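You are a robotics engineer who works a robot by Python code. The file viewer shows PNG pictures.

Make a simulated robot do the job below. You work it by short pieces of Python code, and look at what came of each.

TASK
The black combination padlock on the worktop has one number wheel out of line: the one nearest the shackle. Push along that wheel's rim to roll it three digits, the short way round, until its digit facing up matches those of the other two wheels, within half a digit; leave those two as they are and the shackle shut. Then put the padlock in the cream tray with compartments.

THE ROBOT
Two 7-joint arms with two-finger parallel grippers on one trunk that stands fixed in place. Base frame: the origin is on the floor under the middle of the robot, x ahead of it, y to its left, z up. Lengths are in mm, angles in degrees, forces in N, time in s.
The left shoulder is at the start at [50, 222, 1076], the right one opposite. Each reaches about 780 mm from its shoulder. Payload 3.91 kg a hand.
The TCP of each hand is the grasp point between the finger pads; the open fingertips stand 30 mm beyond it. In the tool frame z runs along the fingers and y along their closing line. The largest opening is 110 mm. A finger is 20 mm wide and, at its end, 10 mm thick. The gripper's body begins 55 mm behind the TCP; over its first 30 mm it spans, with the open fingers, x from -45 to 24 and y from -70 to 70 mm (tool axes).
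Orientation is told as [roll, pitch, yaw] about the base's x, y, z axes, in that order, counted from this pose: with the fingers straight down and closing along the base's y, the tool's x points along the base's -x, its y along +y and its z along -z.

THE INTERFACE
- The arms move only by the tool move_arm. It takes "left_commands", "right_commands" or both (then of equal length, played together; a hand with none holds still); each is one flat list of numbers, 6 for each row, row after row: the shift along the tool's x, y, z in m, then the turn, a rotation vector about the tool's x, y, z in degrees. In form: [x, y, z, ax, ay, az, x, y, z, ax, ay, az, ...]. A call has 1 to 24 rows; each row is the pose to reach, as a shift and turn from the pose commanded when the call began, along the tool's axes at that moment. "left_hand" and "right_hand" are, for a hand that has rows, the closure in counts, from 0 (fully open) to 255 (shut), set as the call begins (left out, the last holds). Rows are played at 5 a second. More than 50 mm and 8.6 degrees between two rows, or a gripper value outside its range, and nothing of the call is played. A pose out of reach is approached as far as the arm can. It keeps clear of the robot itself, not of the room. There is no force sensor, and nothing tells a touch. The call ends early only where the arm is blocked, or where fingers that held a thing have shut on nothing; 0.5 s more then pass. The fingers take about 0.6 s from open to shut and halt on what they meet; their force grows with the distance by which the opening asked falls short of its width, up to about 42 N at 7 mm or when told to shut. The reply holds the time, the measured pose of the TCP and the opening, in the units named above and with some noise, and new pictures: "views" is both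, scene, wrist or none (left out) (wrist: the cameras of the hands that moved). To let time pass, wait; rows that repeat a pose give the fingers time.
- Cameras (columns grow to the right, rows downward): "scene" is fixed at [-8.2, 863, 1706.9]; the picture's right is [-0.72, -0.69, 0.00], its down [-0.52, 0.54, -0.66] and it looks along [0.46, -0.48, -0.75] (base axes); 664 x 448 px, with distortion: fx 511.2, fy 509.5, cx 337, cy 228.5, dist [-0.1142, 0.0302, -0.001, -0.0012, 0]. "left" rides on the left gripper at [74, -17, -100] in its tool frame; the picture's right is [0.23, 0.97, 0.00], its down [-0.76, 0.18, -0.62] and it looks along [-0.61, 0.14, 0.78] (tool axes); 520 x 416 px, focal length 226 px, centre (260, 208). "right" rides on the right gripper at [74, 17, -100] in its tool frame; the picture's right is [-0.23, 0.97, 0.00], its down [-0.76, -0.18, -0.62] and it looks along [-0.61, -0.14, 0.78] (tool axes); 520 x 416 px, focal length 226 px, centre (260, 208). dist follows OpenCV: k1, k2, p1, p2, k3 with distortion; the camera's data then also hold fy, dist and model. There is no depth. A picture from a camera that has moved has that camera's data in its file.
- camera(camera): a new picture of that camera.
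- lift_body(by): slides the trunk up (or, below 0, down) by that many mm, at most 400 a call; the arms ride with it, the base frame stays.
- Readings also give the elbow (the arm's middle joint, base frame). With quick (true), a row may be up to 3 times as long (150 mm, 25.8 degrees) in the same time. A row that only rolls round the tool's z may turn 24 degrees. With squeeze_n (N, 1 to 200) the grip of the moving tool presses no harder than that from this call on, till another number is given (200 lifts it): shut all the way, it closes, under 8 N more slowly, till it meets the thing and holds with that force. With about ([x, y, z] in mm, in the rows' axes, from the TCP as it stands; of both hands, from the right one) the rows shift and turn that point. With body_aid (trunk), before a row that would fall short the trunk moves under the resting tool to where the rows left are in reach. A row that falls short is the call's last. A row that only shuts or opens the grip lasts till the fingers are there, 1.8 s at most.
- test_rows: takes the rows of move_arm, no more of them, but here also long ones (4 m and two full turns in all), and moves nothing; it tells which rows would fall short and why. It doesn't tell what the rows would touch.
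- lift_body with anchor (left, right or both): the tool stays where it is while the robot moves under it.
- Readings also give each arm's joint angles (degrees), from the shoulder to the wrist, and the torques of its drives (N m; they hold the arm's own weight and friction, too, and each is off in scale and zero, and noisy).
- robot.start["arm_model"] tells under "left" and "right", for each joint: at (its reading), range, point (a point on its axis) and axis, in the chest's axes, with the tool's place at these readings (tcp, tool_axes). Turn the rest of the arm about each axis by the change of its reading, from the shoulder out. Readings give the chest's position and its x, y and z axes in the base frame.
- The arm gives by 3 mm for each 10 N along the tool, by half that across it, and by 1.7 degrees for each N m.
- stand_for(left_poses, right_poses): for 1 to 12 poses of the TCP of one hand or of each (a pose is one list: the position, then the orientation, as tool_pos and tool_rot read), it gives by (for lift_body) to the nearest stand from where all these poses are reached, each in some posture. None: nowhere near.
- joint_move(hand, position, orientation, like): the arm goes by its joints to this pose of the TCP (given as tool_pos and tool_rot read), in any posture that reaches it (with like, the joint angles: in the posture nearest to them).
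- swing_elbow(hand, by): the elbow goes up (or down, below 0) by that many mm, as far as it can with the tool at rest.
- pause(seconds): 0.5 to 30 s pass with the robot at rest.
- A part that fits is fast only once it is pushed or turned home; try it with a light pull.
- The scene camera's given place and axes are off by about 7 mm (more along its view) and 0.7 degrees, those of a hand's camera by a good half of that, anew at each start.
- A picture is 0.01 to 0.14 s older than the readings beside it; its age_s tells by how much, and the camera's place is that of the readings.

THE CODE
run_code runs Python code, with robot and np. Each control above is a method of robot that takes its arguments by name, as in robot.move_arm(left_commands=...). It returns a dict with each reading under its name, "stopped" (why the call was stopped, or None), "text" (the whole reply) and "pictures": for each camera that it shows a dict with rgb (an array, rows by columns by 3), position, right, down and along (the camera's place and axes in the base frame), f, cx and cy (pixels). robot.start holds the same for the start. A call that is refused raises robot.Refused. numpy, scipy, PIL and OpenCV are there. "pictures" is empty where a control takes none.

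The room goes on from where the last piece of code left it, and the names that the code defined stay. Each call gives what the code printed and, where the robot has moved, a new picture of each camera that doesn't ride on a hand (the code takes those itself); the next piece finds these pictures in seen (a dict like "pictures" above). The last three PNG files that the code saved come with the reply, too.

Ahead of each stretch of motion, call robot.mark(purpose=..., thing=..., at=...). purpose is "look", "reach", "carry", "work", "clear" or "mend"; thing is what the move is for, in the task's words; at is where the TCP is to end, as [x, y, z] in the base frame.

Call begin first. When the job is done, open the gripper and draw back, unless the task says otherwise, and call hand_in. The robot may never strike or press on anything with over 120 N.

Request:
begin()

```text
The code runs in /workdir/runs/start0.
time: 0.0
left_tool_pos: [212.7, 266.4, 1226.9]
left_tool_rot: [0.0, -0.1, -0.1]
left_opening: 109.7
left_joint angles: [12.4, 132.0, 39.5, 106.9, -27.6, 114.2, -136.8]
left_joint torques: [2.36, 4.79, 2.36, -4.09, -0.05, 0.02, 0.02]
left_elbow: [20.4, 433.7, 1282.4]
right_tool_pos: [402.2, 39.3, 1185.8]
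right_tool_rot: [0.0, 0.0, 0.1]
right_opening: 109.7
right_joint angles: [123.9, -1.6, -78.1, 58.3, -64.2, 115.2, -110.6]
right_joint torques: [11.35, 2.67, 5.29, -2.54, -0.01, 0.01, 0.07]
right_elbow: [292.8, -194.4, 1246.2]
trunk travel left (down, up): [-318.0, 164.0]
chest position: [-0.0, -1.1, 1075.9]
chest axes: [[1.0, 0.0004, 0.0], [-0.0004, 1.0, 0.0], [0.0, 0.0, 1.0]]
at 0 s; pictures: scene
```

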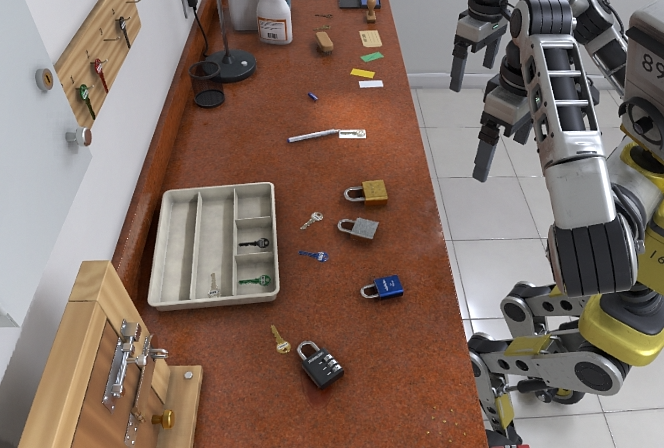

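```python
from PIL import Image
import cv2
s=robot.start
print(s.keys())
for k,v in s.items():
    if k not in('pictures','text'): print(k,v)
for k,p in s['pictures'].items():
    print(k,{a:b for a,b in p.items() if a!='rgb'})
pl=robot.camera(camera='left'); pr=robot.camera(camera='right')
for r in (pl,pr):
    for k,p in r['pictures'].items():
        print(k,{a:b for a,b in p.items() if a!='rgb'})
        Image.fromarray(p['rgb']).resize((1040,832),Image.LANCZOS).save(k+'.png')
im=s['pictures']['scene']['rgb']
Image.fromarray(im[320:410,270:370]).resize((1000,900),Image.BICUBIC).save('crop.png')
```

```text
dict_keys(['stopped', 'text', 'time', 'left_tool_pos', 'left_tool_rot', 'left_opening', 'left_joint angles', 'left_joint torques', 'left_elbow', 'right_tool_pos', 'right_tool_rot', 'right_opening', 'right_joint angles', 'right_joint torques', 'right_elbow', 'trunk travel left (down, up)', 'chest position', 'chest axes', 'pictures', 'arm_model'])
stopped None
time 0.0
left_tool_pos [212.7, 266.4, 1226.9]
left_tool_rot [0.0, -0.1, -0.1]
left_opening 109.7
left_joint angles [12.4, 132.0, 39.5, 106.9, -27.6, 114.2, -136.8]
left_joint torques [2.36, 4.79, 2.36, -4.09, -0.05, 0.02, 0.02]
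left_elbow [20.4, 433.7, 1282.4]
right_tool_pos [402.2, 39.3, 1185.8]
right_tool_rot [0.0, 0.0, 0.1]
right_opening 109.7
right_joint angles [123.9, -1.6, -78.1, 58.3, -64.2, 115.2, -110.6]
right_joint torques [11.35, 2.67, 5.29, -2.54, -0.01, 0.01, 0.07]
right_elbow [292.8, -194.4, 1246.2]
trunk travel left (down, up) [-318.0, 164.0]
chest position [-0.0, -1.1, 1075.9]
chest axes [[1.0, 0.0004, 0.0], [-0.0004, 1.0, 0.0], [0.0, 0.0, 1.0]]
arm_model {'left': {'at': [12.39, 132.01, 39.54, 106.91, -27.63, 114.21, -136.82], 'range': [[-66.0, 170.0], [-23.0, 147.0], [-147.0, 147.0], [2.0, 144.0], [-164.0, 164.0], [-115.0, 115.0], [-172.0, 172.0]], 'point': [[50.0, 157.8, 0.0], [50.0, 222.2, 0.0], [37.2, 288.6, 58.4], [20.3, 434.8, 207.1], [82.6, 389.1, 261.1], [212.9, 266.9, 341.4], [212.9, 266.9, 286.4]], 'axis': [[0.0, -1.0, 0.0], [0.9767, 0.0, 0.2146], [0.1436, -0.743, -0.6537], [0.7447, 0.5162, -0.423], [-0.6653, 0.6238, -0.4102], [0.684, 0.7295, 0.0], [-0.0001, 0.0001, 1.0]], 'slides': [False, False, False, False, False, False, False], 'tcp': [213.0, 266.9, 151.4], 'tool_axes': [[-1.0, -0.0005, -0.0001], [-0.0005, 1.0, -0.0001], [0.0001, -0.0001, -1.0]]}, 'right': {'at': [123.94, -1.59, -78.13, 58.31, -64.23, 115.16, -110.65], 'range': [[-66.0, 170.0], [-23.0, 147.0], [-147.0, 147.0], [2.0, 144.0], [-164.0, 164.0], [-115.0, 115.0], [-172.0, 172.0]], 'point': [[50.0, -157.8, 0.0], [50.0, -222.2, 0.0], [124.0, -219.8, 49.8], [294.1, -194.4, 169.2], [339.0, -126.2, 216.3], [401.4, 39.7, 299.6], [401.4, 39.7, 244.6]], 'axis': [[0.0, -1.0, 0.0], [0.5583, 0.0, -0.8296], [0.8293, 0.0277, 0.5581], [-0.5417, -0.2056, 0.8151], [0.3188, 0.847, 0.4255], [-0.9359, 0.3522, 0.0002], [0.0, 0.0004, -1.0]], 'slides': [False, False, False, False, False, False, False], 'tcp': [401.4, 39.7, 109.6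], 'tool_axes': [[-1.0, -0.0004, 0.0], [-0.0004, 1.0, 0.0004], [0.0, 0.0004, -1.0]]}}
scene {'position': array([  -8.2,  863. , 1706.9]), 'right': array([-0.725 , -0.6887,  0.    ]), 'down': array([-0.515 ,  0.5422, -0.6639]), 'along': array([ 0.4573, -0.4813, -0.7478]), 'f': 511.2, 'cx': 337.0, 'cy': 228.5, 'fy': 509.5, 'dist': array([-0.1142,  0.0302, -0.001 , -0.0012,  0.    ]), 'model': 'radial', 'age_s': 0.125}
right {'position': array([ 328.4,   56.3, 1286.5]), 'right': array([2.265e-01, 9.740e-01, 6.000e-04]), 'down': array([ 0.7616, -0.1774,  0.6233]), 'along': array([ 0.6072, -0.1408, -0.7819]), 'f': 225.5, 'cx': 260.0, 'cy': 208.0, 'age_s': 0.118}
left {'position': array([ 138.7,  248.8, 1328.6]), 'right': array([-2.276e-01,  9.738e-01, -9.000e-04]), 'down': array([0.7616, 0.1786, 0.6229]), 'along': array([ 0.6067,  0.1412, -0.7823]), 'f': 225.5, 'cx': 260.0, 'cy': 208.0, 'age_s': 0.101}
left {'position': array([ 138.7,  248.8, 1328.6]), 'right': array([-2.276e-01,  9.738e-01, -9.000e-04]), 'down': array([0.7616, 0.1786, 0.6229]), 'along': array([ 0.6067,  0.1412, -0.7823]), 'f': 225.5, 'cx': 260.0, 'cy': 208.0, 'age_s': 0.101}
right {'position': array([ 328.4,   56.3, 1286.5]), 'right': array([2.265e-01, 9.740e-01, 6.000e-04]), 'down': array([ 0.7616, -0.1774,  0.6233]), 'along': array([ 0.6072, -0.1408, -0.7819]), 'f': 225.5, 'cx': 260.0, 'cy': 208.0, 'age_s': 0.118}
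at 0 s; pictures: left.png, right.png, crop.png
```

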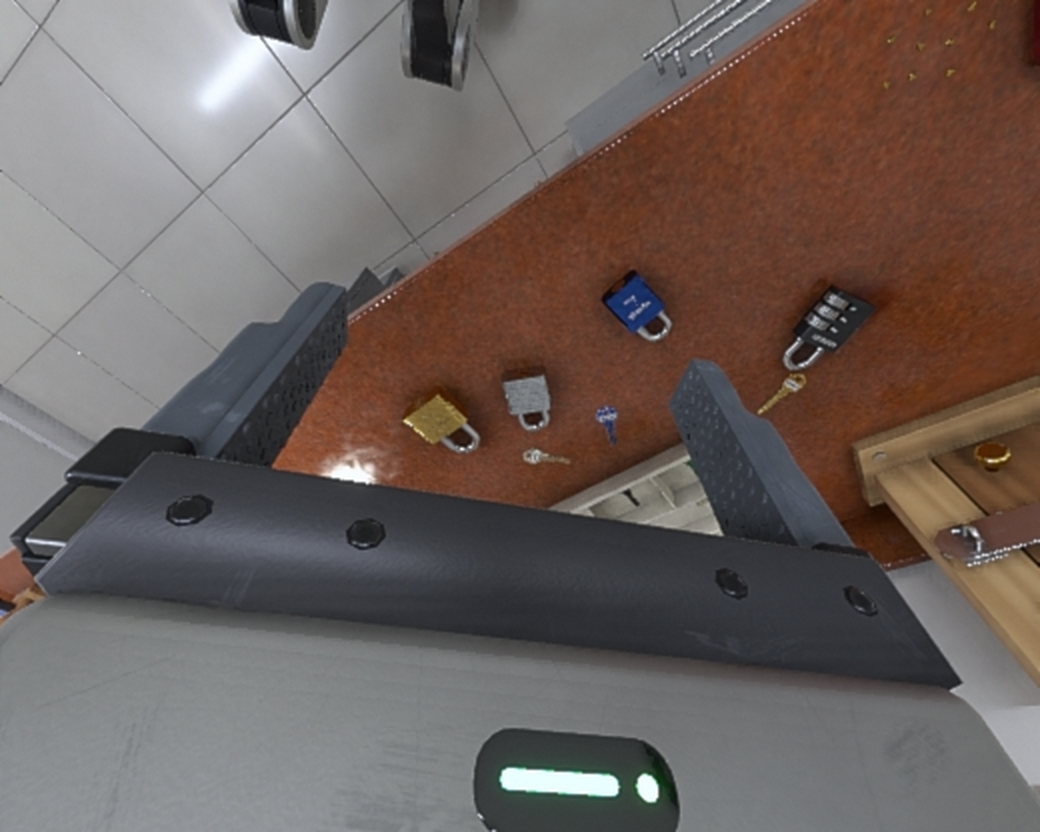

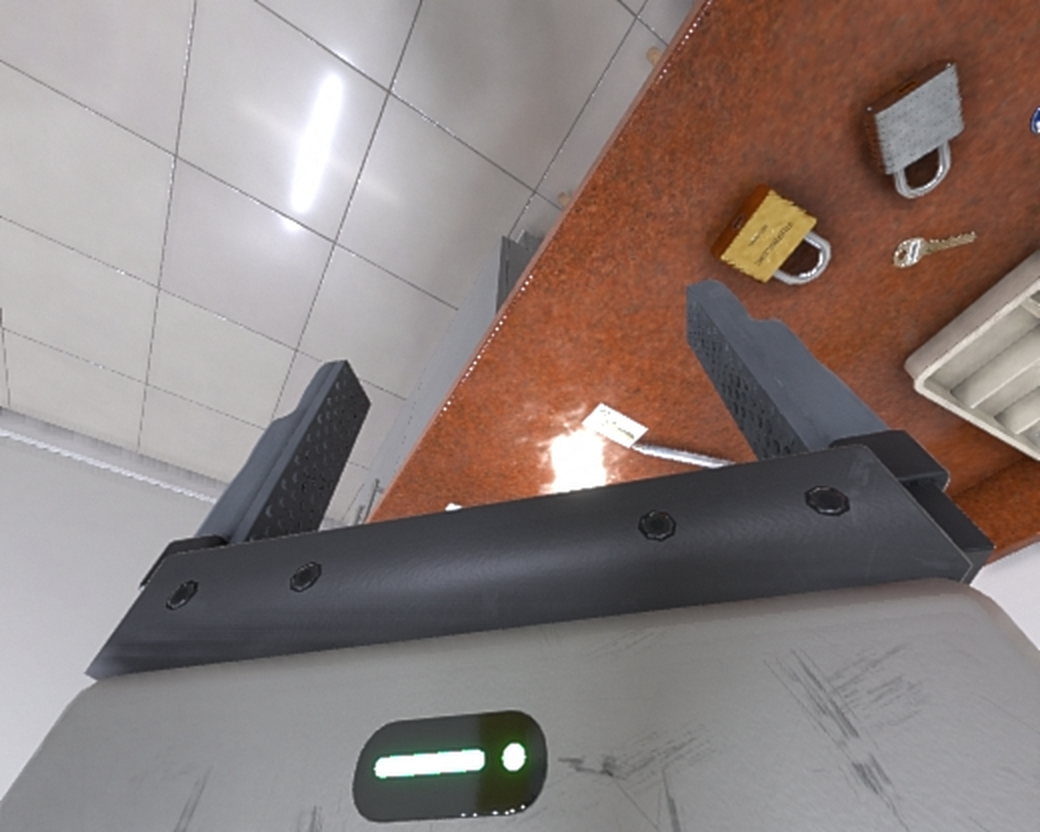

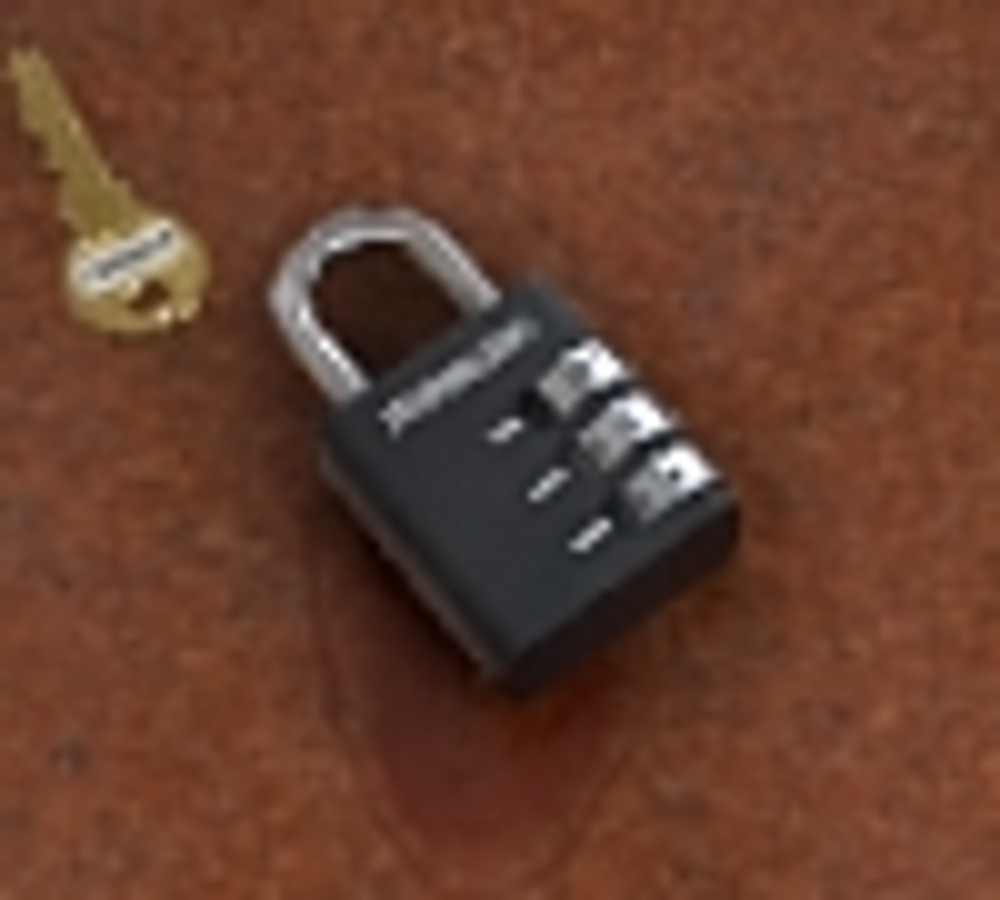

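```python
from scipy.spatial.transform import Rotation as Rot, Slerp
def grab(cam,n=1):
    ps=[robot.camera(camera=cam)['pictures'][cam] for i in range(n)]
    p=dict(ps[-1])
    p['rgb']=np.mean([q['rgb'].astype(float) for q in ps],0).round().astype(np.uint8)
    for k in('position','right','down','along'): p[k]=np.mean([q[k] for q in ps],0)
    return p
def KD(p):
    return np.array([[p['f'],0,p['cx']],[0,p.get('fy',p['f']),p['cy']],[0,0,1.]]), np.array(p.get('dist',np.zeros(5)),float)
def RC(p): return np.array([p['right'],p['down'],p['along']],float)
def ray(p,u,v):
    K,D=KD(p)
    x,y=cv2.undistortPoints(np.array([[[u,v]]],float),K,D)[0,0]
    d=RC(p).T@np.array([x,y,1.]); return np.array(p['position'],float),d/np.linalg.norm(d)
def onz(p,u,v,z):
    o,d=ray(p,u,v); return o+d*(z-o[2])/d[2]
def proj(p,X):
    K,D=KD(p); X=np.atleast_2d(np.array(X,float))
    c=(X-p['position'])@RC(p).T
    return cv2.projectPoints(c,np.zeros(3),np.zeros(3),K,D)[0][:,0]
def tri(*obs):
    A=np.zeros((3,3));b=np.zeros(3);rs=[]
    for p,u,v in obs:
        o,d=ray(p,u,v);M=np.eye(3)-np.outer(d,d);A+=M;b+=M@o;rs.append((o,M))
    X=np.linalg.solve(A,b)
    return X.round(1),[round(float(np.linalg.norm(M@(X-o))),1) for o,M in rs]
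def crop(p,u0,v0,u1,v1,name,sc=None,pts=None,gamma=1.0):
    sc=sc or int(1000/max(u1-u0,v1-v0))
    a=p['rgb'][v0:v1,u0:u1]
    if gamma!=1: a=(255*(a/255.)**gamma).astype(np.uint8)
    im=cv2.resize(a,None,fx=sc,fy=sc,interpolation=cv2.INTER_CUBIC)
    st=10 if max(u1-u0,v1-v0)<200 else 20
    for u in range((u0//st+1)*st,u1,st):
        x=int((u-u0+.5)*sc);cv2.line(im,(x,0),(x,8),(255,255,0),1);cv2.putText(im,str(u),(x-12,20),0,.4,(255,255,0),1)
    for v in range((v0//st+1)*st,v1,st):
        y=int((v-v0+.5)*sc);cv2.line(im,(0,y),(8,y),(255,255,0),1);cv2.putText(im,str(v),(10,y+4),0,.4,(255,255,0),1)
    if pts is not None:
        for u,v in pts: cv2.circle(im,(int((u-u0+.5)*sc),int((v-v0+.5)*sc)),3,(0,255,0),-1)
    Image.fromarray(im).save(name); return sc
S0=grab('scene',10);L0=grab('left',10);R0=grab('right',10)
print(crop(S0,260,170,420,400,'a.png',5))
print(crop(L0,190,125,450,245,'b.png',5))
print(crop(R0,340,20,520,200,'c.png',5))
```

```text
5
5
5
at 0 s; pictures: a.png, b.png, c.png
```

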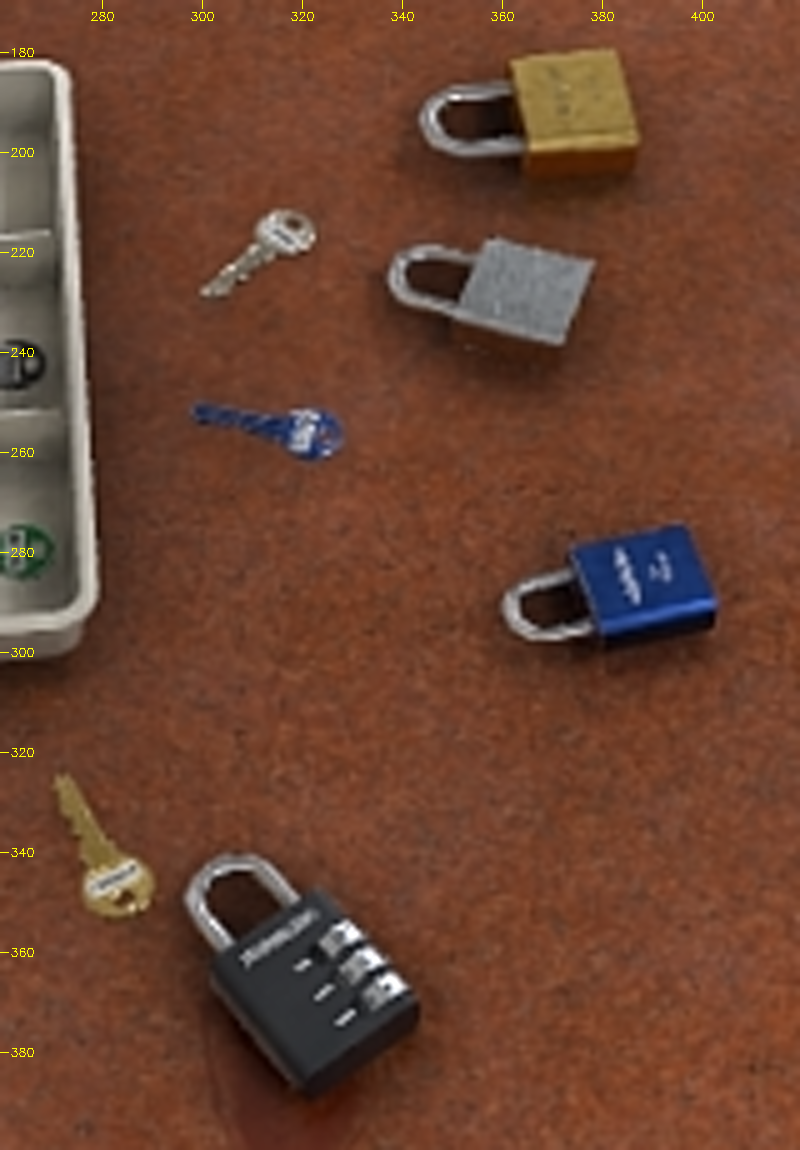

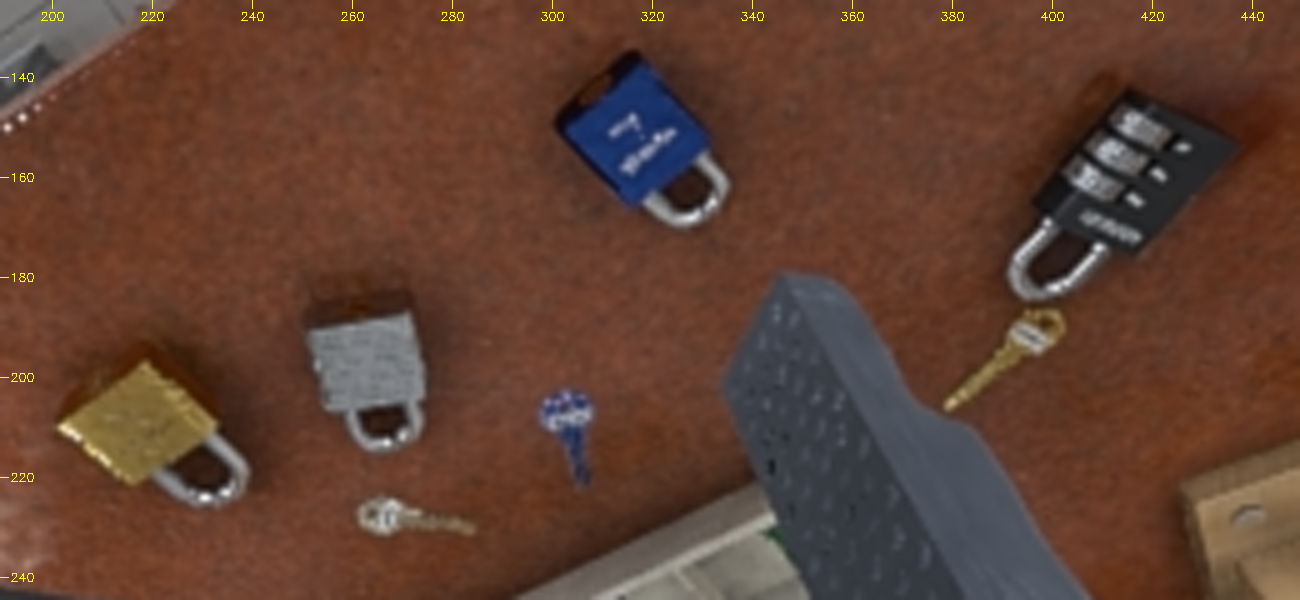

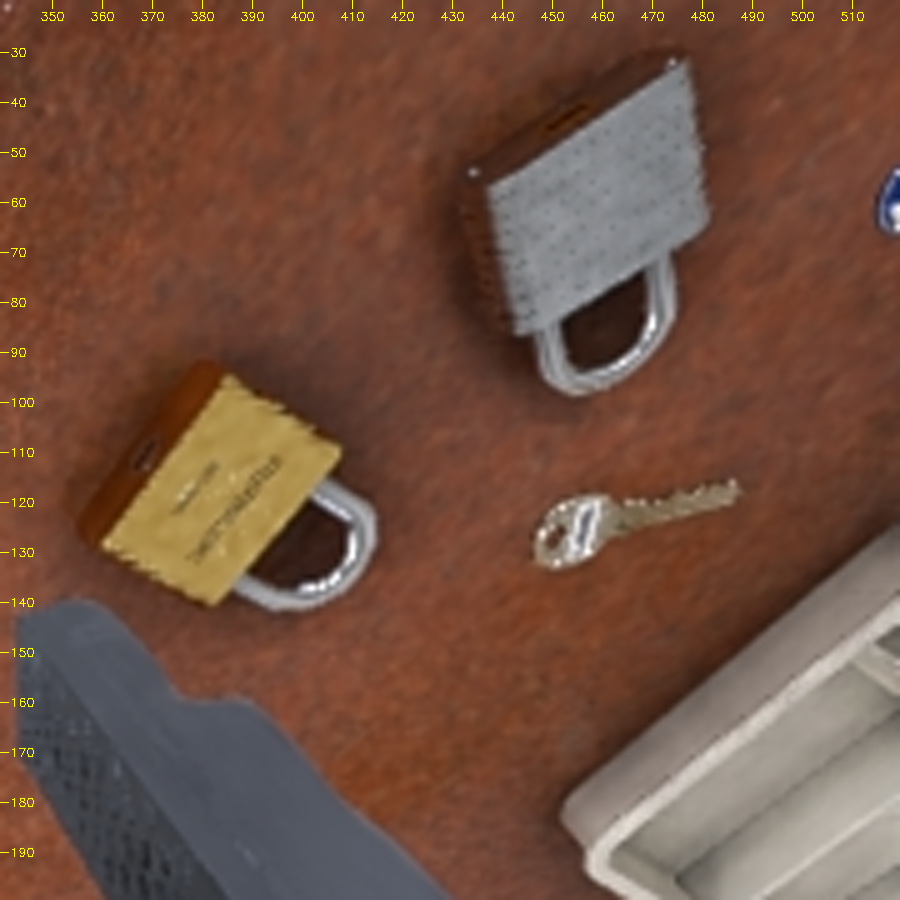

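```python
a=lambda x,y:(S0,260+x/5-.5,170+y/5-.5)
b=lambda x,y:(L0,190+x/5-.5,125+y/5-.5)
c=lambda x,y:(R0,340+x/5-.5,20+y/5-.5)
print('silver key tip',tri(a(203,294),b(475,528),c(740,491)),tri(b(475,528),c(740,491)))
print('silver key label',tri(a(281,236),b(389,516),c(583,527)),tri(b(389,516),c(583,527)))
print('blue key tip',tri(a(193,411),b(585,488)))
print('blue key label',tri(a(305,432),b(567,417)))
print('gold key tip',tri(a(60,775),b(946,409)))
print('gold key label',tri(a(114,877),b(1029,336)))
print('mark1',tri(a(303,965),b(1135,200)))
print('mark2',tri(a(324,992),b(1158,174)))
print('mark3',tri(a(346,1018),b(1183,147)))
print('w1',tri(a(340,934),b(1096,179)))
print('w2',tri(a(362,961),b(1118,153)))
print('w3',tri(a(385,989),b(1141,124)))
print('c1',tri(a(212,959),b(1140,252)))
print('c2',tri(a(318,888),b(1047,207)))
print('c3',tri(a(304,1076),b(1238,145)))
print('c4',tri(a(417,995),b(1135,93)))
print('shackle',tri(a(208,861),b(1024,296)))
print('brass corner',tri(a(511,60),b(131,484),c(212,603)),tri(a(640,136),b(146,361),c(229,374)))
```

```text
silver key tip (array([531.4, 402.2, 901.9]), [8.0, 4.8, 5.2]) (array([533.1, 407.2, 892.6]), [2.0, 2.0])
silver key label (array([532.8, 355.6, 901.2]), [7.1, 4.7, 5.3]) (array([535.3, 360.2, 891.6]), [2.6, 2.6])
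blue key tip (array([489.1, 449.6, 907. ]), [4.7, 4.7])
blue key label (array([449.1, 425.6, 905.8]), [5.1, 5.1])
gold key tip (array([401.1, 599. , 907.7]), [4.5, 4.5])
gold key label (array([356. , 613.3, 907.3]), [5.4, 5.4])
mark1 (array([277.7, 598. , 927.4]), [4.7, 4.7])
mark2 (array([266. , 600. , 926.8]), [4.6, 4.6])
mark3 (array([254. , 601.7, 927. ]), [4.8, 4.8])
w1 (array([276.1, 580.3, 924.3]), [6.4, 6.4])
w2 (array([264.3, 582.1, 923.7]), [6.1, 6.1])
w3 (array([252. , 583.8, 922.8]), [6.1, 6.1])
c1 (array([300.1, 617.2, 925.9]), [6.2, 6.2])
c2 (array([293.8, 572. , 920.9]), [7.5, 7.5])
c3 (array([250. , 624.7, 923.8]), [5.4, 5.4])
c4 (array([243.3, 576.7, 919.1]), [6.8, 6.8])
shackle (array([332.4, 589.7, 917.8]), [5.2, 5.2])
brass corner (array([519.9, 223.8, 924. ]), [6.5, 4.2, 4.5]) (array([446.8, 221.7, 924.3]), [7.0, 5.6, 4.0])
at 0 s; pictures: none, as the robot has not moved
```

```python
crop(S0,440,0,560,190,'a.png',5)
crop(L0,80,130,200,250,'b.png',8,gamma=.7)
crop(L0,320,170,440,290,'c.png',8,gamma=.7)
RZ=np.diag([-1.,1,-1])
def RM(rpy): return Rot.from_euler('xyz',rpy,degrees=True).as_matrix()@RZ
def RPY(R): return Rot.from_matrix(R@RZ).as_euler('xyz',degrees=True)
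rs=[robot.camera(camera='left') for i in range(10)]
print(rs[0].keys())
print(np.array([r['left_tool_pos']+r['left_tool_rot'] for r in rs]) if 'left_tool_pos' in rs[0] else rs[0]['text'])
print(robot.stand_for(left_poses=[[285,585,1000,0,0,-9],[285,585,945,0,0,-9],[520,560,960,0,0,-40]])['text'])
print(robot.stand_for(right_poses=[[272,595,930,60,0,0]])['text'])
for nm,(u,v) in dict(t1=(163,191),t2=(273,182),t3=(278,294),t4=(149,305)).items(): print(nm,onz(S0,u,v,940))
for nm,(u,v) in dict(stand=(202,372),stand2=(194,447),edge1=(440,220),edge2=(486,440)).items(): print(nm,onz(S0,u,v,903))
```

```text
dict_keys(['stopped', 'text', 'taken', 'pictures'])
taken
by: None
by: None
t1 [810.41145176 550.79564989 940.        ]
t2 [656.30149641 366.88233388 940.        ]
t3 [428.6702581  557.87020796 940.        ]
t4 [578.43081475 735.88056183 940.        ]
stand [423.95263459 742.13904429 903.        ]
stand2 [330.13936095 829.64341195 903.        ]
edge1 [339.95428106 175.65694746 903.        ]
edge2 [  6.11215045 507.67460857 903.        ]
at 0 s; pictures: scene, a.png, b.png, c.png
```

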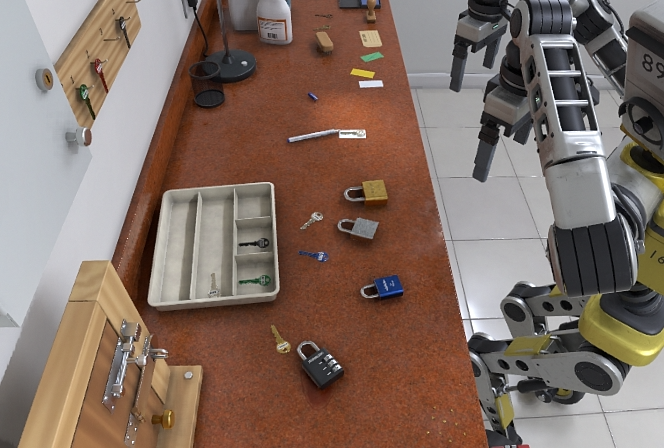

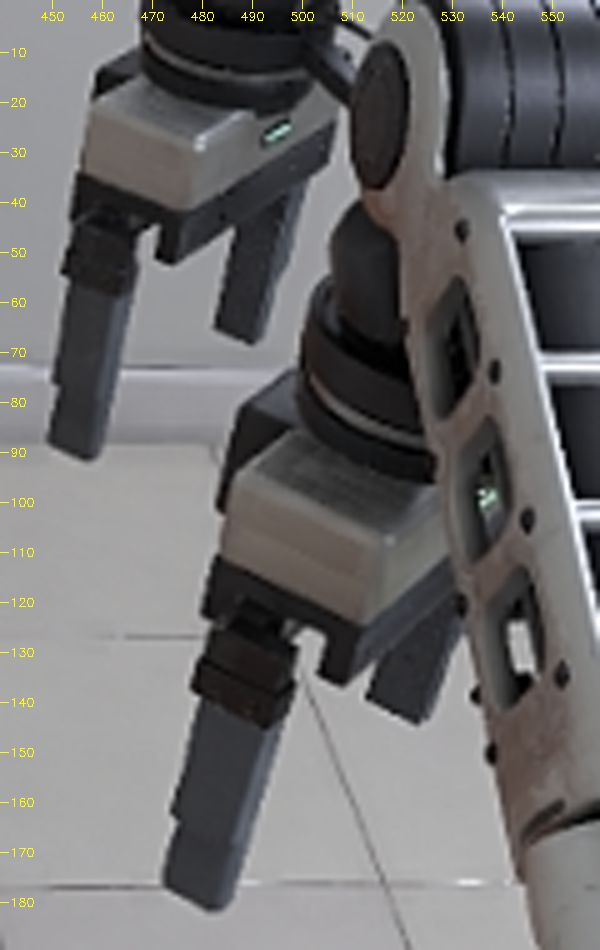

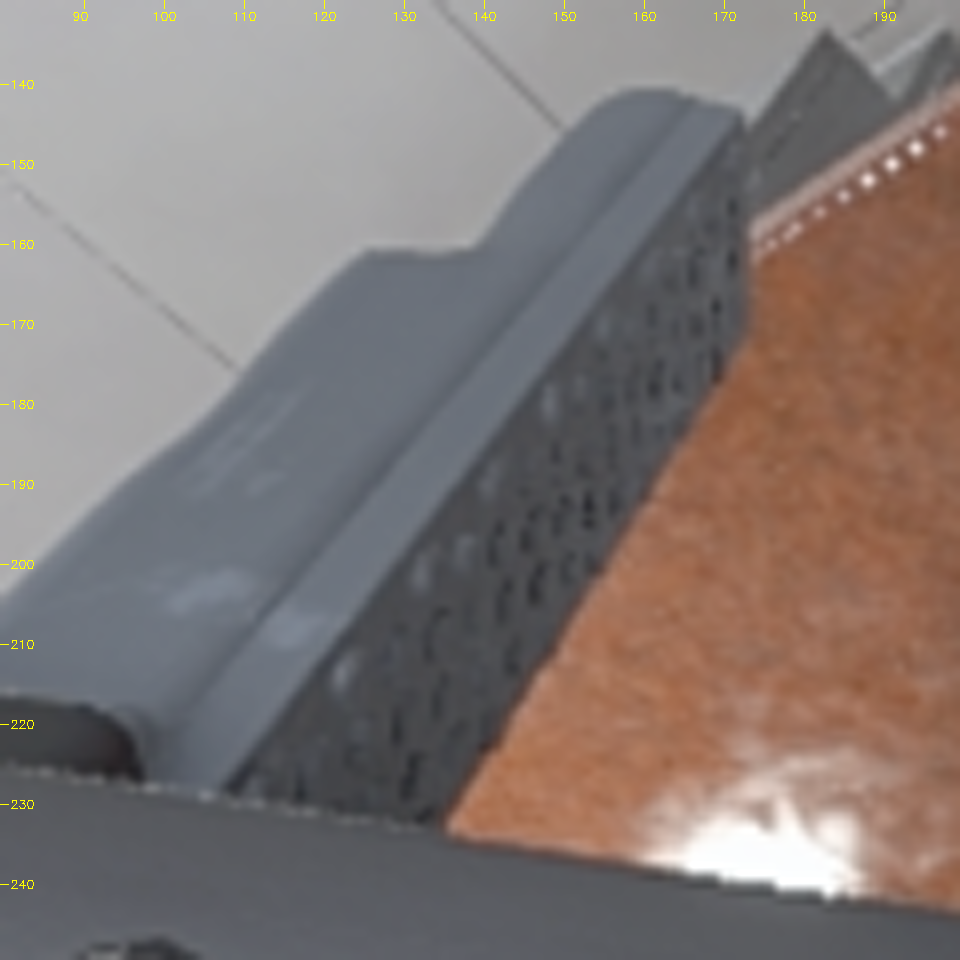

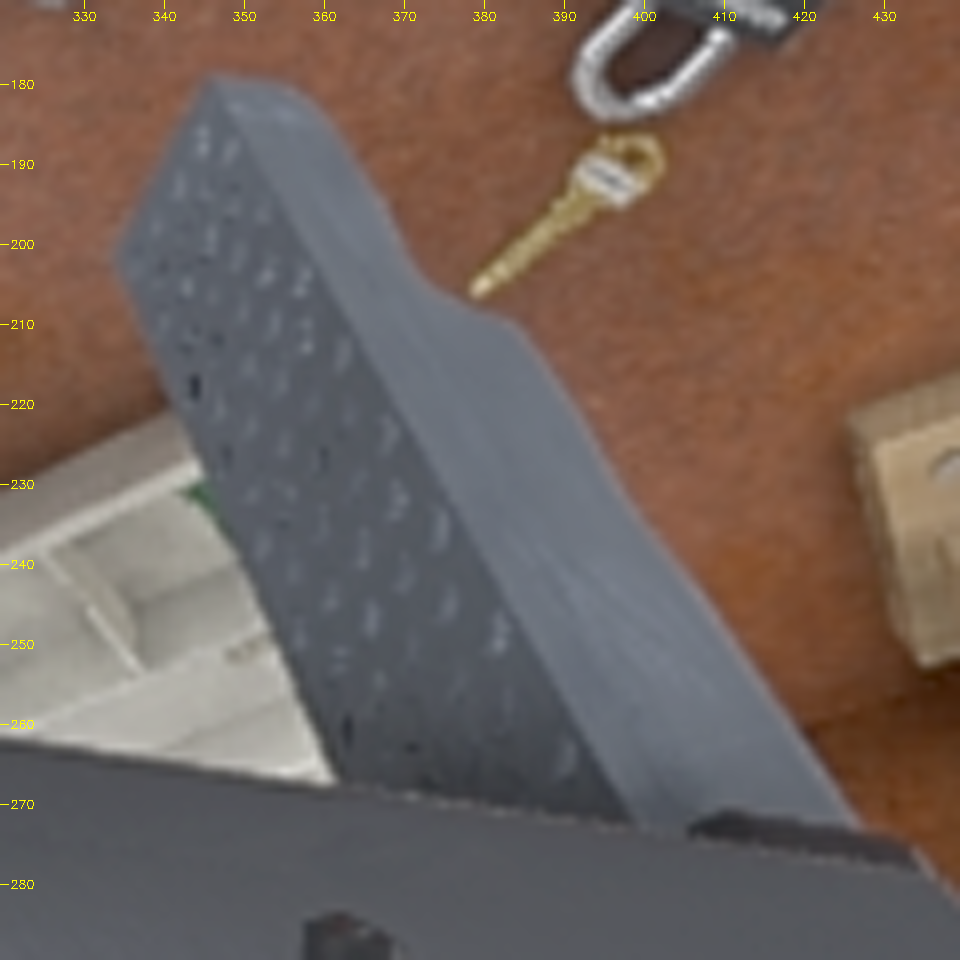

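```python
for P in [[285,585,1000,0,0,-9],[285,585,945,0,0,-9],[520,560,960,0,0,-40],[520,560,960,0,-25,40],[570,600,960,0,-30,40],[620,430,960,0,-30,20],[285,585,945,0,0,81],[285,585,945,0,0,-99]]:
    print(P,robot.stand_for(left_poses=[P])['text'])
cmd={'left':(np.array(s['left_tool_pos']),RM([0,0,0])),'right':(np.array(s['right_tool_pos']),RM([0,0,0]))}
def rows_for(hand,poses):
    p0,Rr=cmd[hand];out=[]
    for p,R in poses:
        out+=list(Rr.T@(np.array(p)-p0)/1000)+list(Rot.from_matrix(Rr.T@R).as_rotvec(degrees=True))
    return [float(x) for x in out]
print(robot.test_rows(left_commands=rows_for('left',[([250,450,1170],RM([0,0,-5])),([285,585,1000],RM([0,0,-9])),([285,585,945],RM([0,0,-9]))]))['text'])
```

```text
[285, 585, 1000, 0, 0, -9] by: 0.0
[285, 585, 945, 0, 0, -9] by: 0.0
[520, 560, 960, 0, 0, -40] by: None
[520, 560, 960, 0, -25, 40] by: 0.0
[570, 600, 960, 0, -30, 40] by: 0.0
[620, 430, 960, 0, -30, 20] by: 0.0
[285, 585, 945, 0, 0, 81] by: 0.0
[285, 585, 945, 0, 0, -99] by: 0.0
left hand would fall short: row 1, 2, 3 (row 1: joint 6, 7 at its end (1 is at the shoulder); short by 18.0 mm and 1.0 degrees; another posture of the arm reaches the last pose; with body_aid the robot looks for a place from which the rows are in reach)
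at 0 s; pictures: scene
```

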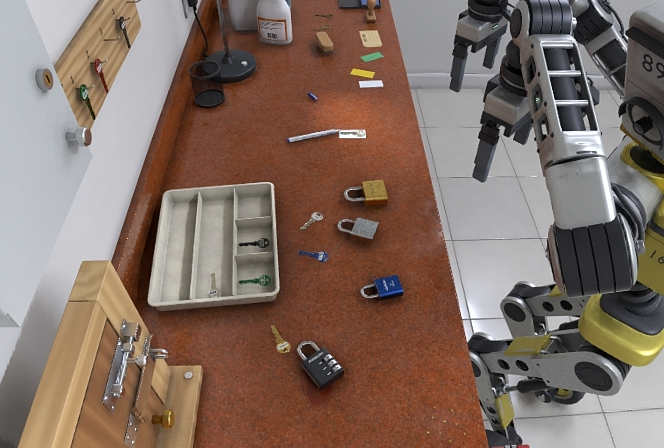

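```python
from scipy.optimize import least_squares
AM=s['arm_model']
def fk(q,hand='left',chest=np.array([0,-1.1,1075.9])):
    m=AM[hand];R=np.eye(3);t=np.zeros(3);pts=[]
    for i in range(7):
        p=np.array(m['point'][i]);ax=np.array(m['axis'][i]);ax=ax/np.linalg.norm(ax)
        pts.append(R@p+t+chest)
        Ri=Rot.from_rotvec(ax*np.radians(q[i]-m['at'][i])).as_matrix()
        t=t+R@(p-Ri@p);R=R@Ri
    return R@np.array(m['tcp'])+t+chest,R@np.array(m['tool_axes']).T,pts
def iks(p,R,n=40,hand='left',chest=np.array([0,-1.1,1075.9])):
    rg=np.array(AM[hand]['range']);out=[];rng=np.random.default_rng(0)
    def f(q):
        a,b,_=fk(q,hand,chest);return np.r_[a-p,3*Rot.from_matrix(b@R.T).as_rotvec(degrees=True)]
    for i in range(n):
        r=least_squares(f,rng.uniform(rg[:,0],rg[:,1]),bounds=(rg[:,0],rg[:,1]),max_nfev=40)
        if r.cost<.5: out.append((r.x,fk(r.x,hand,chest)[2][3]))
    return sorted(out,key=lambda x:x[1][2])
np.set_printoptions(suppress=True,precision=2,linewidth=160)
for rp in ([0,0,-9],[0,-20,-9],[0,0,81]):
    print(rp)
    for q,e in iks(np.array([285,585,950]),RM(rp),16): print('  ',q.round(),e.round())
```

```text
[0, 0, -9]
   [ -32.   76.   57.   91. -102.  115.  160.] [  30.  514. 1024.]
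   [ 146.  104. -121.   91. -102.  114.  160.] [  29.  514. 1026.]
   [ -34.   77.   59.   91. -102.  114.  160.] [  29.  515. 1027.]
   [ -44.   78.   66.   91.   81. -111.  -20.] [  24.  516. 1038.]
   [ 66. 103. -60.  91. -84.  96. 161.] [   7.  515. 1106.]
   [ 43. 108. -45.  91. 103. -88. -21.] [   7.  508. 1144.]
   [ 135.   17.  113.   91. -139.  -61.  -95.] [ 253.  328. 1267.]
   [-13. 143. -46.  91. 163. -53. -54.] [ 116.  411. 1297.]
[0, -20, -9]
   [ -22.   62.   63.   98. -106.  110.  155.] [ 11. 492. 958.]
   [ -27.   63.   66.   98. -103.  108.  155.] [  3. 495. 967.]
   [ -44.   66.   74.   98.   84. -100.  -23.] [-18. 501. 997.]
   [111.  17.  92.  98.  88.  90.  57.] [ 311.  325. 1175.]
   [ 43. 122. -58.  98. -57.  59. 147.] [ -39.  483. 1188.]
   [ -7. 144. -58.  98.  11.  42.  99.] [  89.  409. 1305.]
   [ 170.   34.  121.   98. -164.  -43.  -85.] [ 101.  402. 1307.]
   [ 166.   32.  120.   98. -156.  -44.  -91.] [ 118.  395. 1309.]
[0, 0, 81]
   [ 135.  102. -113.   91.   81. -111.   70.] [  24.  516. 1038.]
   [ -64.   79.   81.   91.  -95.  107. -109.] [  18.  517. 1057.]
   [  89.   13.   77.   92.  -89. -103.  -23.] [ 335.  308. 1074.]
   [  54.  105.  -52.   91.  -81.   93. -110.] [   6.  512. 1123.]
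   [  3. 130. -39.  91. 136. -63.  55.] [  56.  456. 1259.]
   [ 140.   19.  116.   91. -146.  -58.   -0.] [ 235.  337. 1279.]
   [ 149.   24.  123.   91.   17.   53. -169.] [ 195.  360. 1297.]
   [ 152.   26.  125.   91.   12.   53. -165.] [ 182.  367. 1300.]
   [ 156.   29.  128.   91.    4.   52. -159.] [ 164.  379. 1302.]
at 0 s; pictures: none, as the robot has not moved
```

```python
def path(hand,wps,step=35,astep=7,ease=True,nmin=2):
    """smooth path through waypoints (pos,R) from the commanded pose"""
    from scipy.interpolate import PchipInterpolator
    P=np.array([cmd[hand][0]]+[np.array(w[0],float) for w in wps]);Rs=Rot.from_matrix([cmd[hand][1]]+[w[1] for w in wps])
    d=[max(np.linalg.norm(P[i+1]-P[i])/step,np.degrees((Rs[i].inv()*Rs[i+1]).magnitude())/astep,1e-3) for i in range(len(wps))]
    T=np.r_[0,np.cumsum(d)]
    n=max(nmin,int(np.ceil(T[-1]))+(2 if ease else 0))
    w=np.ones(n)
    if ease and n>=4: w[0]=w[-1]=.35;w[1]=w[-2]=.75
    t=np.minimum(np.cumsum(w)/w.sum()*T[-1],T[-1])
    f=PchipInterpolator(T,P);sl=Slerp(T,Rs)
    return [(f(x),sl(x).as_matrix()) for x in t]
log=[]
def play(poses,hand='left',**kw):
    r=robot.move_arm(**{hand+'_commands':rows_for(hand,poses)},**kw)
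    cmd[hand]=(np.array(poses[-1][0],float),poses[-1][1])
    print('t',r['time'],'stopped',r['stopped'],'cmd',cmd[hand][0],RPY(cmd[hand][1]),'\n meas',r[hand+'_tool_pos'],r[hand+'_tool_rot'],'open',r[hand+'_opening'],'\n q',r[hand+'_joint angles'],'tq',r[hand+'_joint torques'],'chest',r['chest position'])
    log.append((cmd[hand],r))
    return r
def test(poses,hand='left'):
    print(len(poses),robot.test_rows(**{hand+'_commands':rows_for(hand,poses)})['text'])
W1=([250,535,1040],RM([0,0,81]))
pp=path('left',[W1],step=35,astep=7)
test(pp)
test(pp+[([255,582,980],RM([0,0,81])),([255,582,940],RM([0,0,81])),([255,600,940],RM([0,0,81]))])
```

```text
14 every row is in reach
17 every row is in reach
at 0 s; pictures: scene
```

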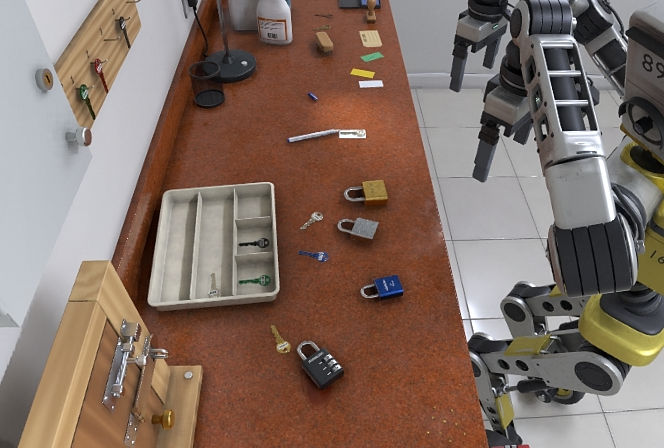

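```python
W1=([252,565,1030],RM([0,0,81]))
robot.mark(purpose='reach',thing='number wheel nearest the shackle of the black combination padlock',at=W1[0])
r=play(path('left',[W1]),left_hand=162)
L1=grab('left',10);S1=grab('scene',6);r1=r
Image.fromarray(L1['rgb']).resize((1040,832),Image.LANCZOS).save('a.png')
u,v=proj(L1,[275,592,918])[0].astype(int);print(u,v)
crop(L1,u-60,v-50,u+70,v+50,'b.png',8)
```

```text
t 3.4 stopped None cmd [ 252.  565. 1030.] [ 0.  0. 81.] 
 meas [251.2, 566.6, 1029.7] [-0.3, -0.1, 81.0] open 40.4 
 q [32.7, 124.7, -36.8, 95.7, -61.3, 88.0, -114.1] tq [1.88, 9.75, 5.6, -2.9, -0.09, 0.1, -0.02] chest [-0.5, 0.2, 1075.4]
236 156
at 3 s; pictures: scene, a.png, b.png
```

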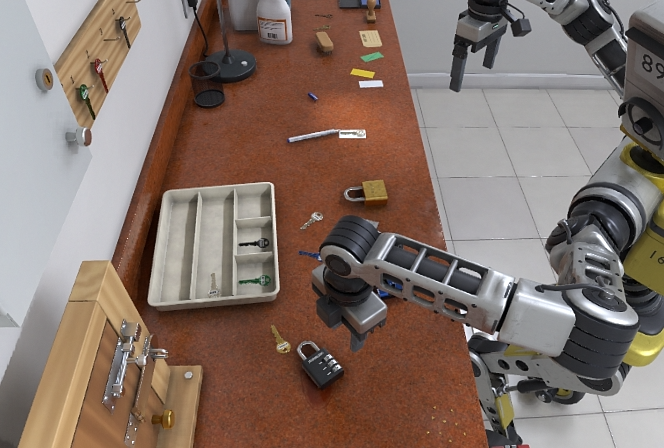

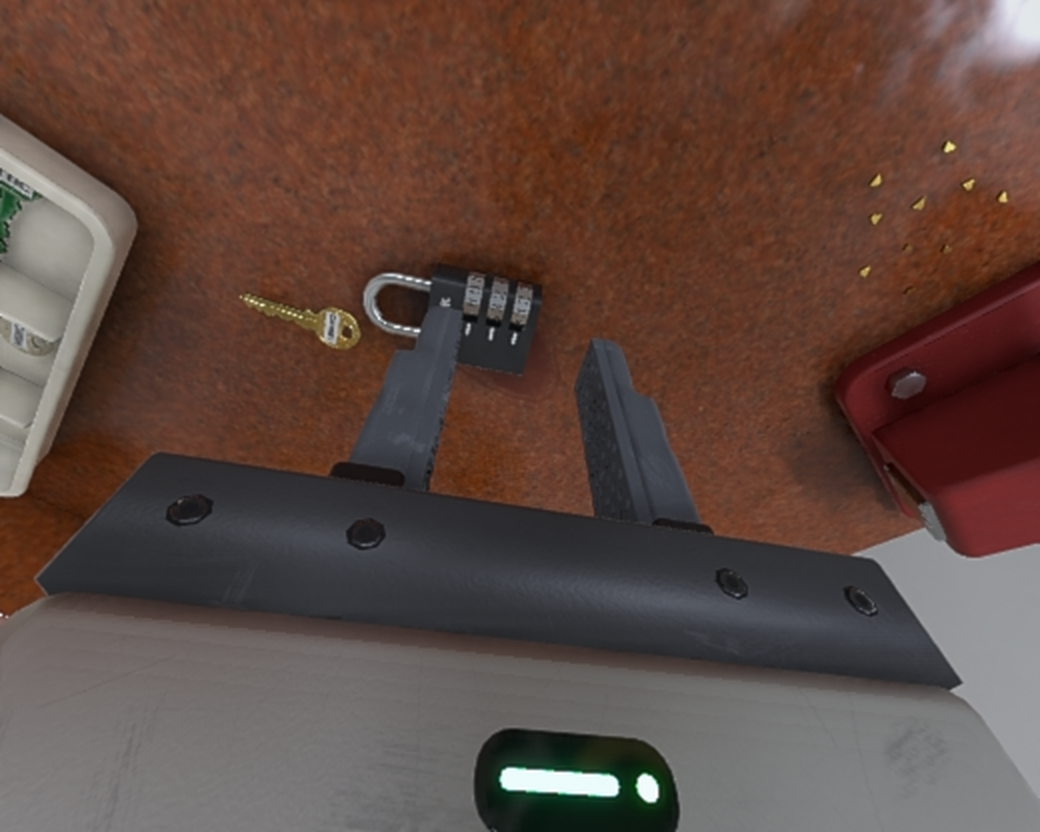

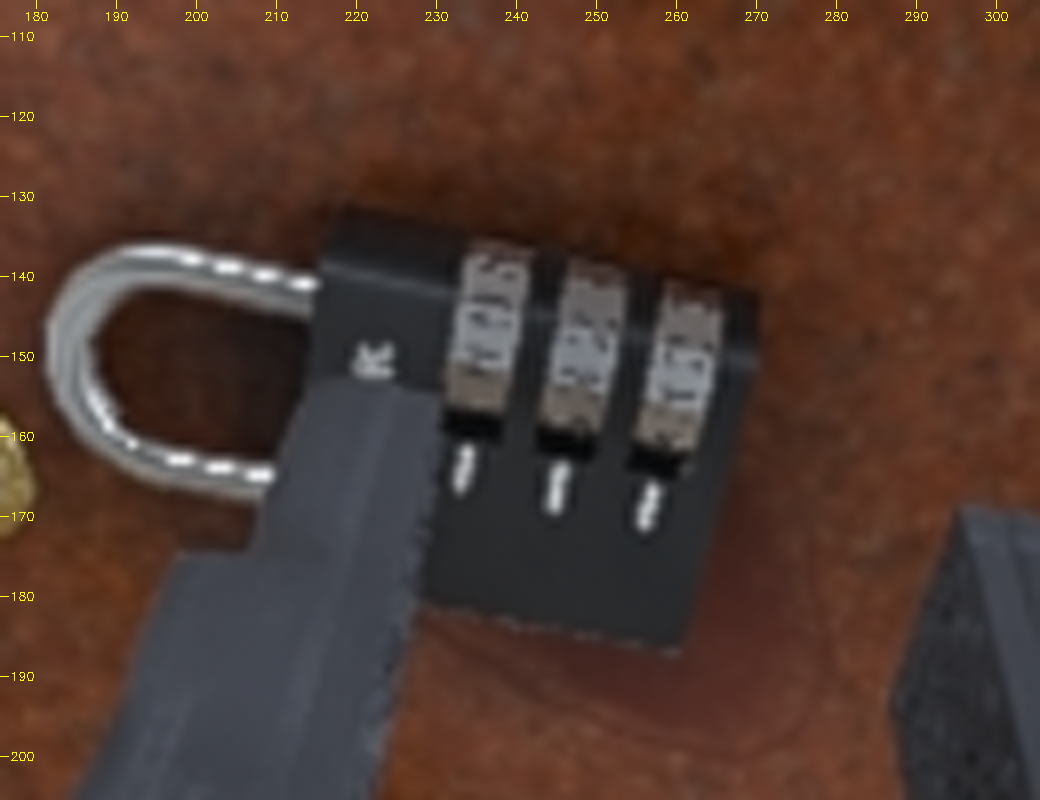

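```python
d=lambda x,y:(L1,176+x/8-.5,106+y/8-.5)
e=lambda x,y:(L1,x/2-.5,y/2-.5)
print({k:v for k,v in L1.items() if k!='rgb'})
print('gold key tip',tri(e(240,297),b(946,409)))
print('gold key label',tri(e(332,327),b(1029,336)))
print('mark1',tri(d(464,468),b(1135,200)))
print('mark2',tri(d(558,487),b(1158,174)))
print('mark3',tri(d(650,505),b(1183,147)))
print('c3',tri(d(680,654),b(1238,145)))
print('c2',tri(d(322,268),b(1047,207)))
print('c4',tri(d(755,360),b(1135,93)))
# fingertip corners
def toolcam(p,r):
    R=RM(r['left_tool_rot']);t=np.array(r['left_tool_pos']);return R.T@(p['position']-t),RC(p)@R
print(toolcam(L0,s),toolcam(L1,r1))
for p,r in((L0,s),(L1,r1)):
    R=RM(r['left_tool_rot']);t=np.array(r['left_tool_pos']);h=r['left_opening']/2
    print(proj(p,[t+R@np.array([x,y,30]) for y in(-h,h) for x in(10,-10)]))
crop(L1,190,140,340,260,'a.png',7,gamma=.6)
```

```text
{'position': array([ 257.1,  488.2, 1130.4]), 'right': array([-1.  , -0.07, -0.  ]), 'down': array([-0.06,  0.78,  0.62]), 'along': array([-0.04,  0.62, -0.78]), 'f': 225.5, 'cx': 260.0, 'cy': 208.0, 'age_s': 0.098}
gold key tip (array([393.4, 593.5, 913. ]), [0.7, 0.7])
gold key label (array([350. , 608.8, 910.4]), [1.5, 1.5])
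mark1 (array([275.8, 599.2, 922.6]), [1.9, 1.9])
mark2 (array([264. , 601.7, 921.3]), [1.7, 1.7])
mark3 (array([251.9, 603.9, 920.7]), [1.8, 1.8])
c3 (array([246.9, 629. , 916.2]), [0.9, 0.9])
c2 (array([294.7, 582. , 903.5]), [3.0, 3.0])
c4 (array([240.5, 590. , 900.4]), [0.6, 0.6])
(array([  73.79,  -17.73, -101.83]), array([[ 0.23,  0.97,  0.  ],
       [-0.76,  0.18, -0.62],
       [-0.61,  0.14,  0.78]])) (array([  76.34,  -18.62, -100.74]), array([[ 0.23,  0.97, -0.  ],
       [-0.76,  0.18, -0.62],
       [-0.61,  0.14,  0.78]]))
[[176.3  141.98]
 [176.16 170.48]
 [343.1  178.  ]
 [330.69 201.14]]
[[233.5  158.88]
 [228.92 185.  ]
 [294.44 171.75]
 [285.42 195.96]]
at 3 s; pictures: a.png
```

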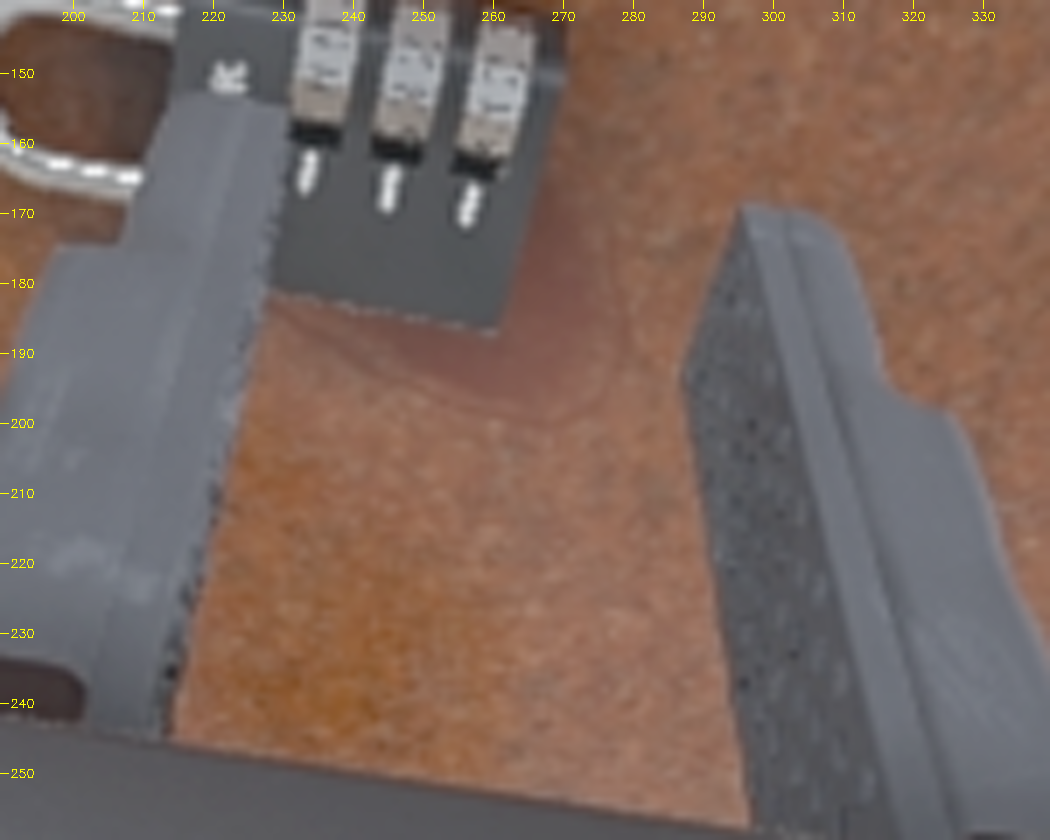

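```python
m=[onz(*d(*xy),921) for xy in((464,468),(558,487),(650,505))]
print(m,np.degrees(np.arctan2(*(m[0]-m[2])[[1,0]])))
ea,eb=onz(*d(425,607),921),onz(*d(680,654),921);print(np.degrees(np.arctan2(*(ea-eb)[[1,0]])))
w1=onz(L1,235.7,151,924);print(w1)
yaw=80;ax=np.array([np.cos(np.radians(yaw-90)),np.sin(np.radians(yaw-90)),0])
T=w1-25*ax;T[2]=969
robot.mark(purpose='reach',thing='number wheel nearest the shackle of the black combination padlock',at=list(T))
r2=play(path('left',[(T,RM([0,0,yaw]))],step=20))
L2=grab('left',16);S2=grab('scene',6)
Image.fromarray(L2['rgb']).resize((1040,832),Image.LANCZOS).save('a.png')
u,v=proj(L2,w1)[0].astype(int);print(u,v)
crop(L2,u-40,v-35,u+60,v+55,'b.png',10)
```

```text
[array([277.38, 598.77, 921.  ]), array([265.25, 600.58, 921.  ]), array([253.22, 602.29, 921.  ])] -8.279307115312903
-8.017668249214937
[274.95 582.98 924.  ]
t 5.0 stopped None cmd [250.33 587.32 969.  ] [ 0.  0. 80.] 
 meas [250.7, 588.4, 969.1] [-0.2, 0.1, 79.9] open 40.4 
 q [34.2, 120.8, -46.5, 94.9, -65.2, 80.4, -117.7] tq [1.64, 9.2, 5.33, -2.58, -0.13, -0.05, -0.01] chest [-0.5, 0.2, 1075.4]
225 155
at 5 s; pictures: scene, a.png, b.png
```

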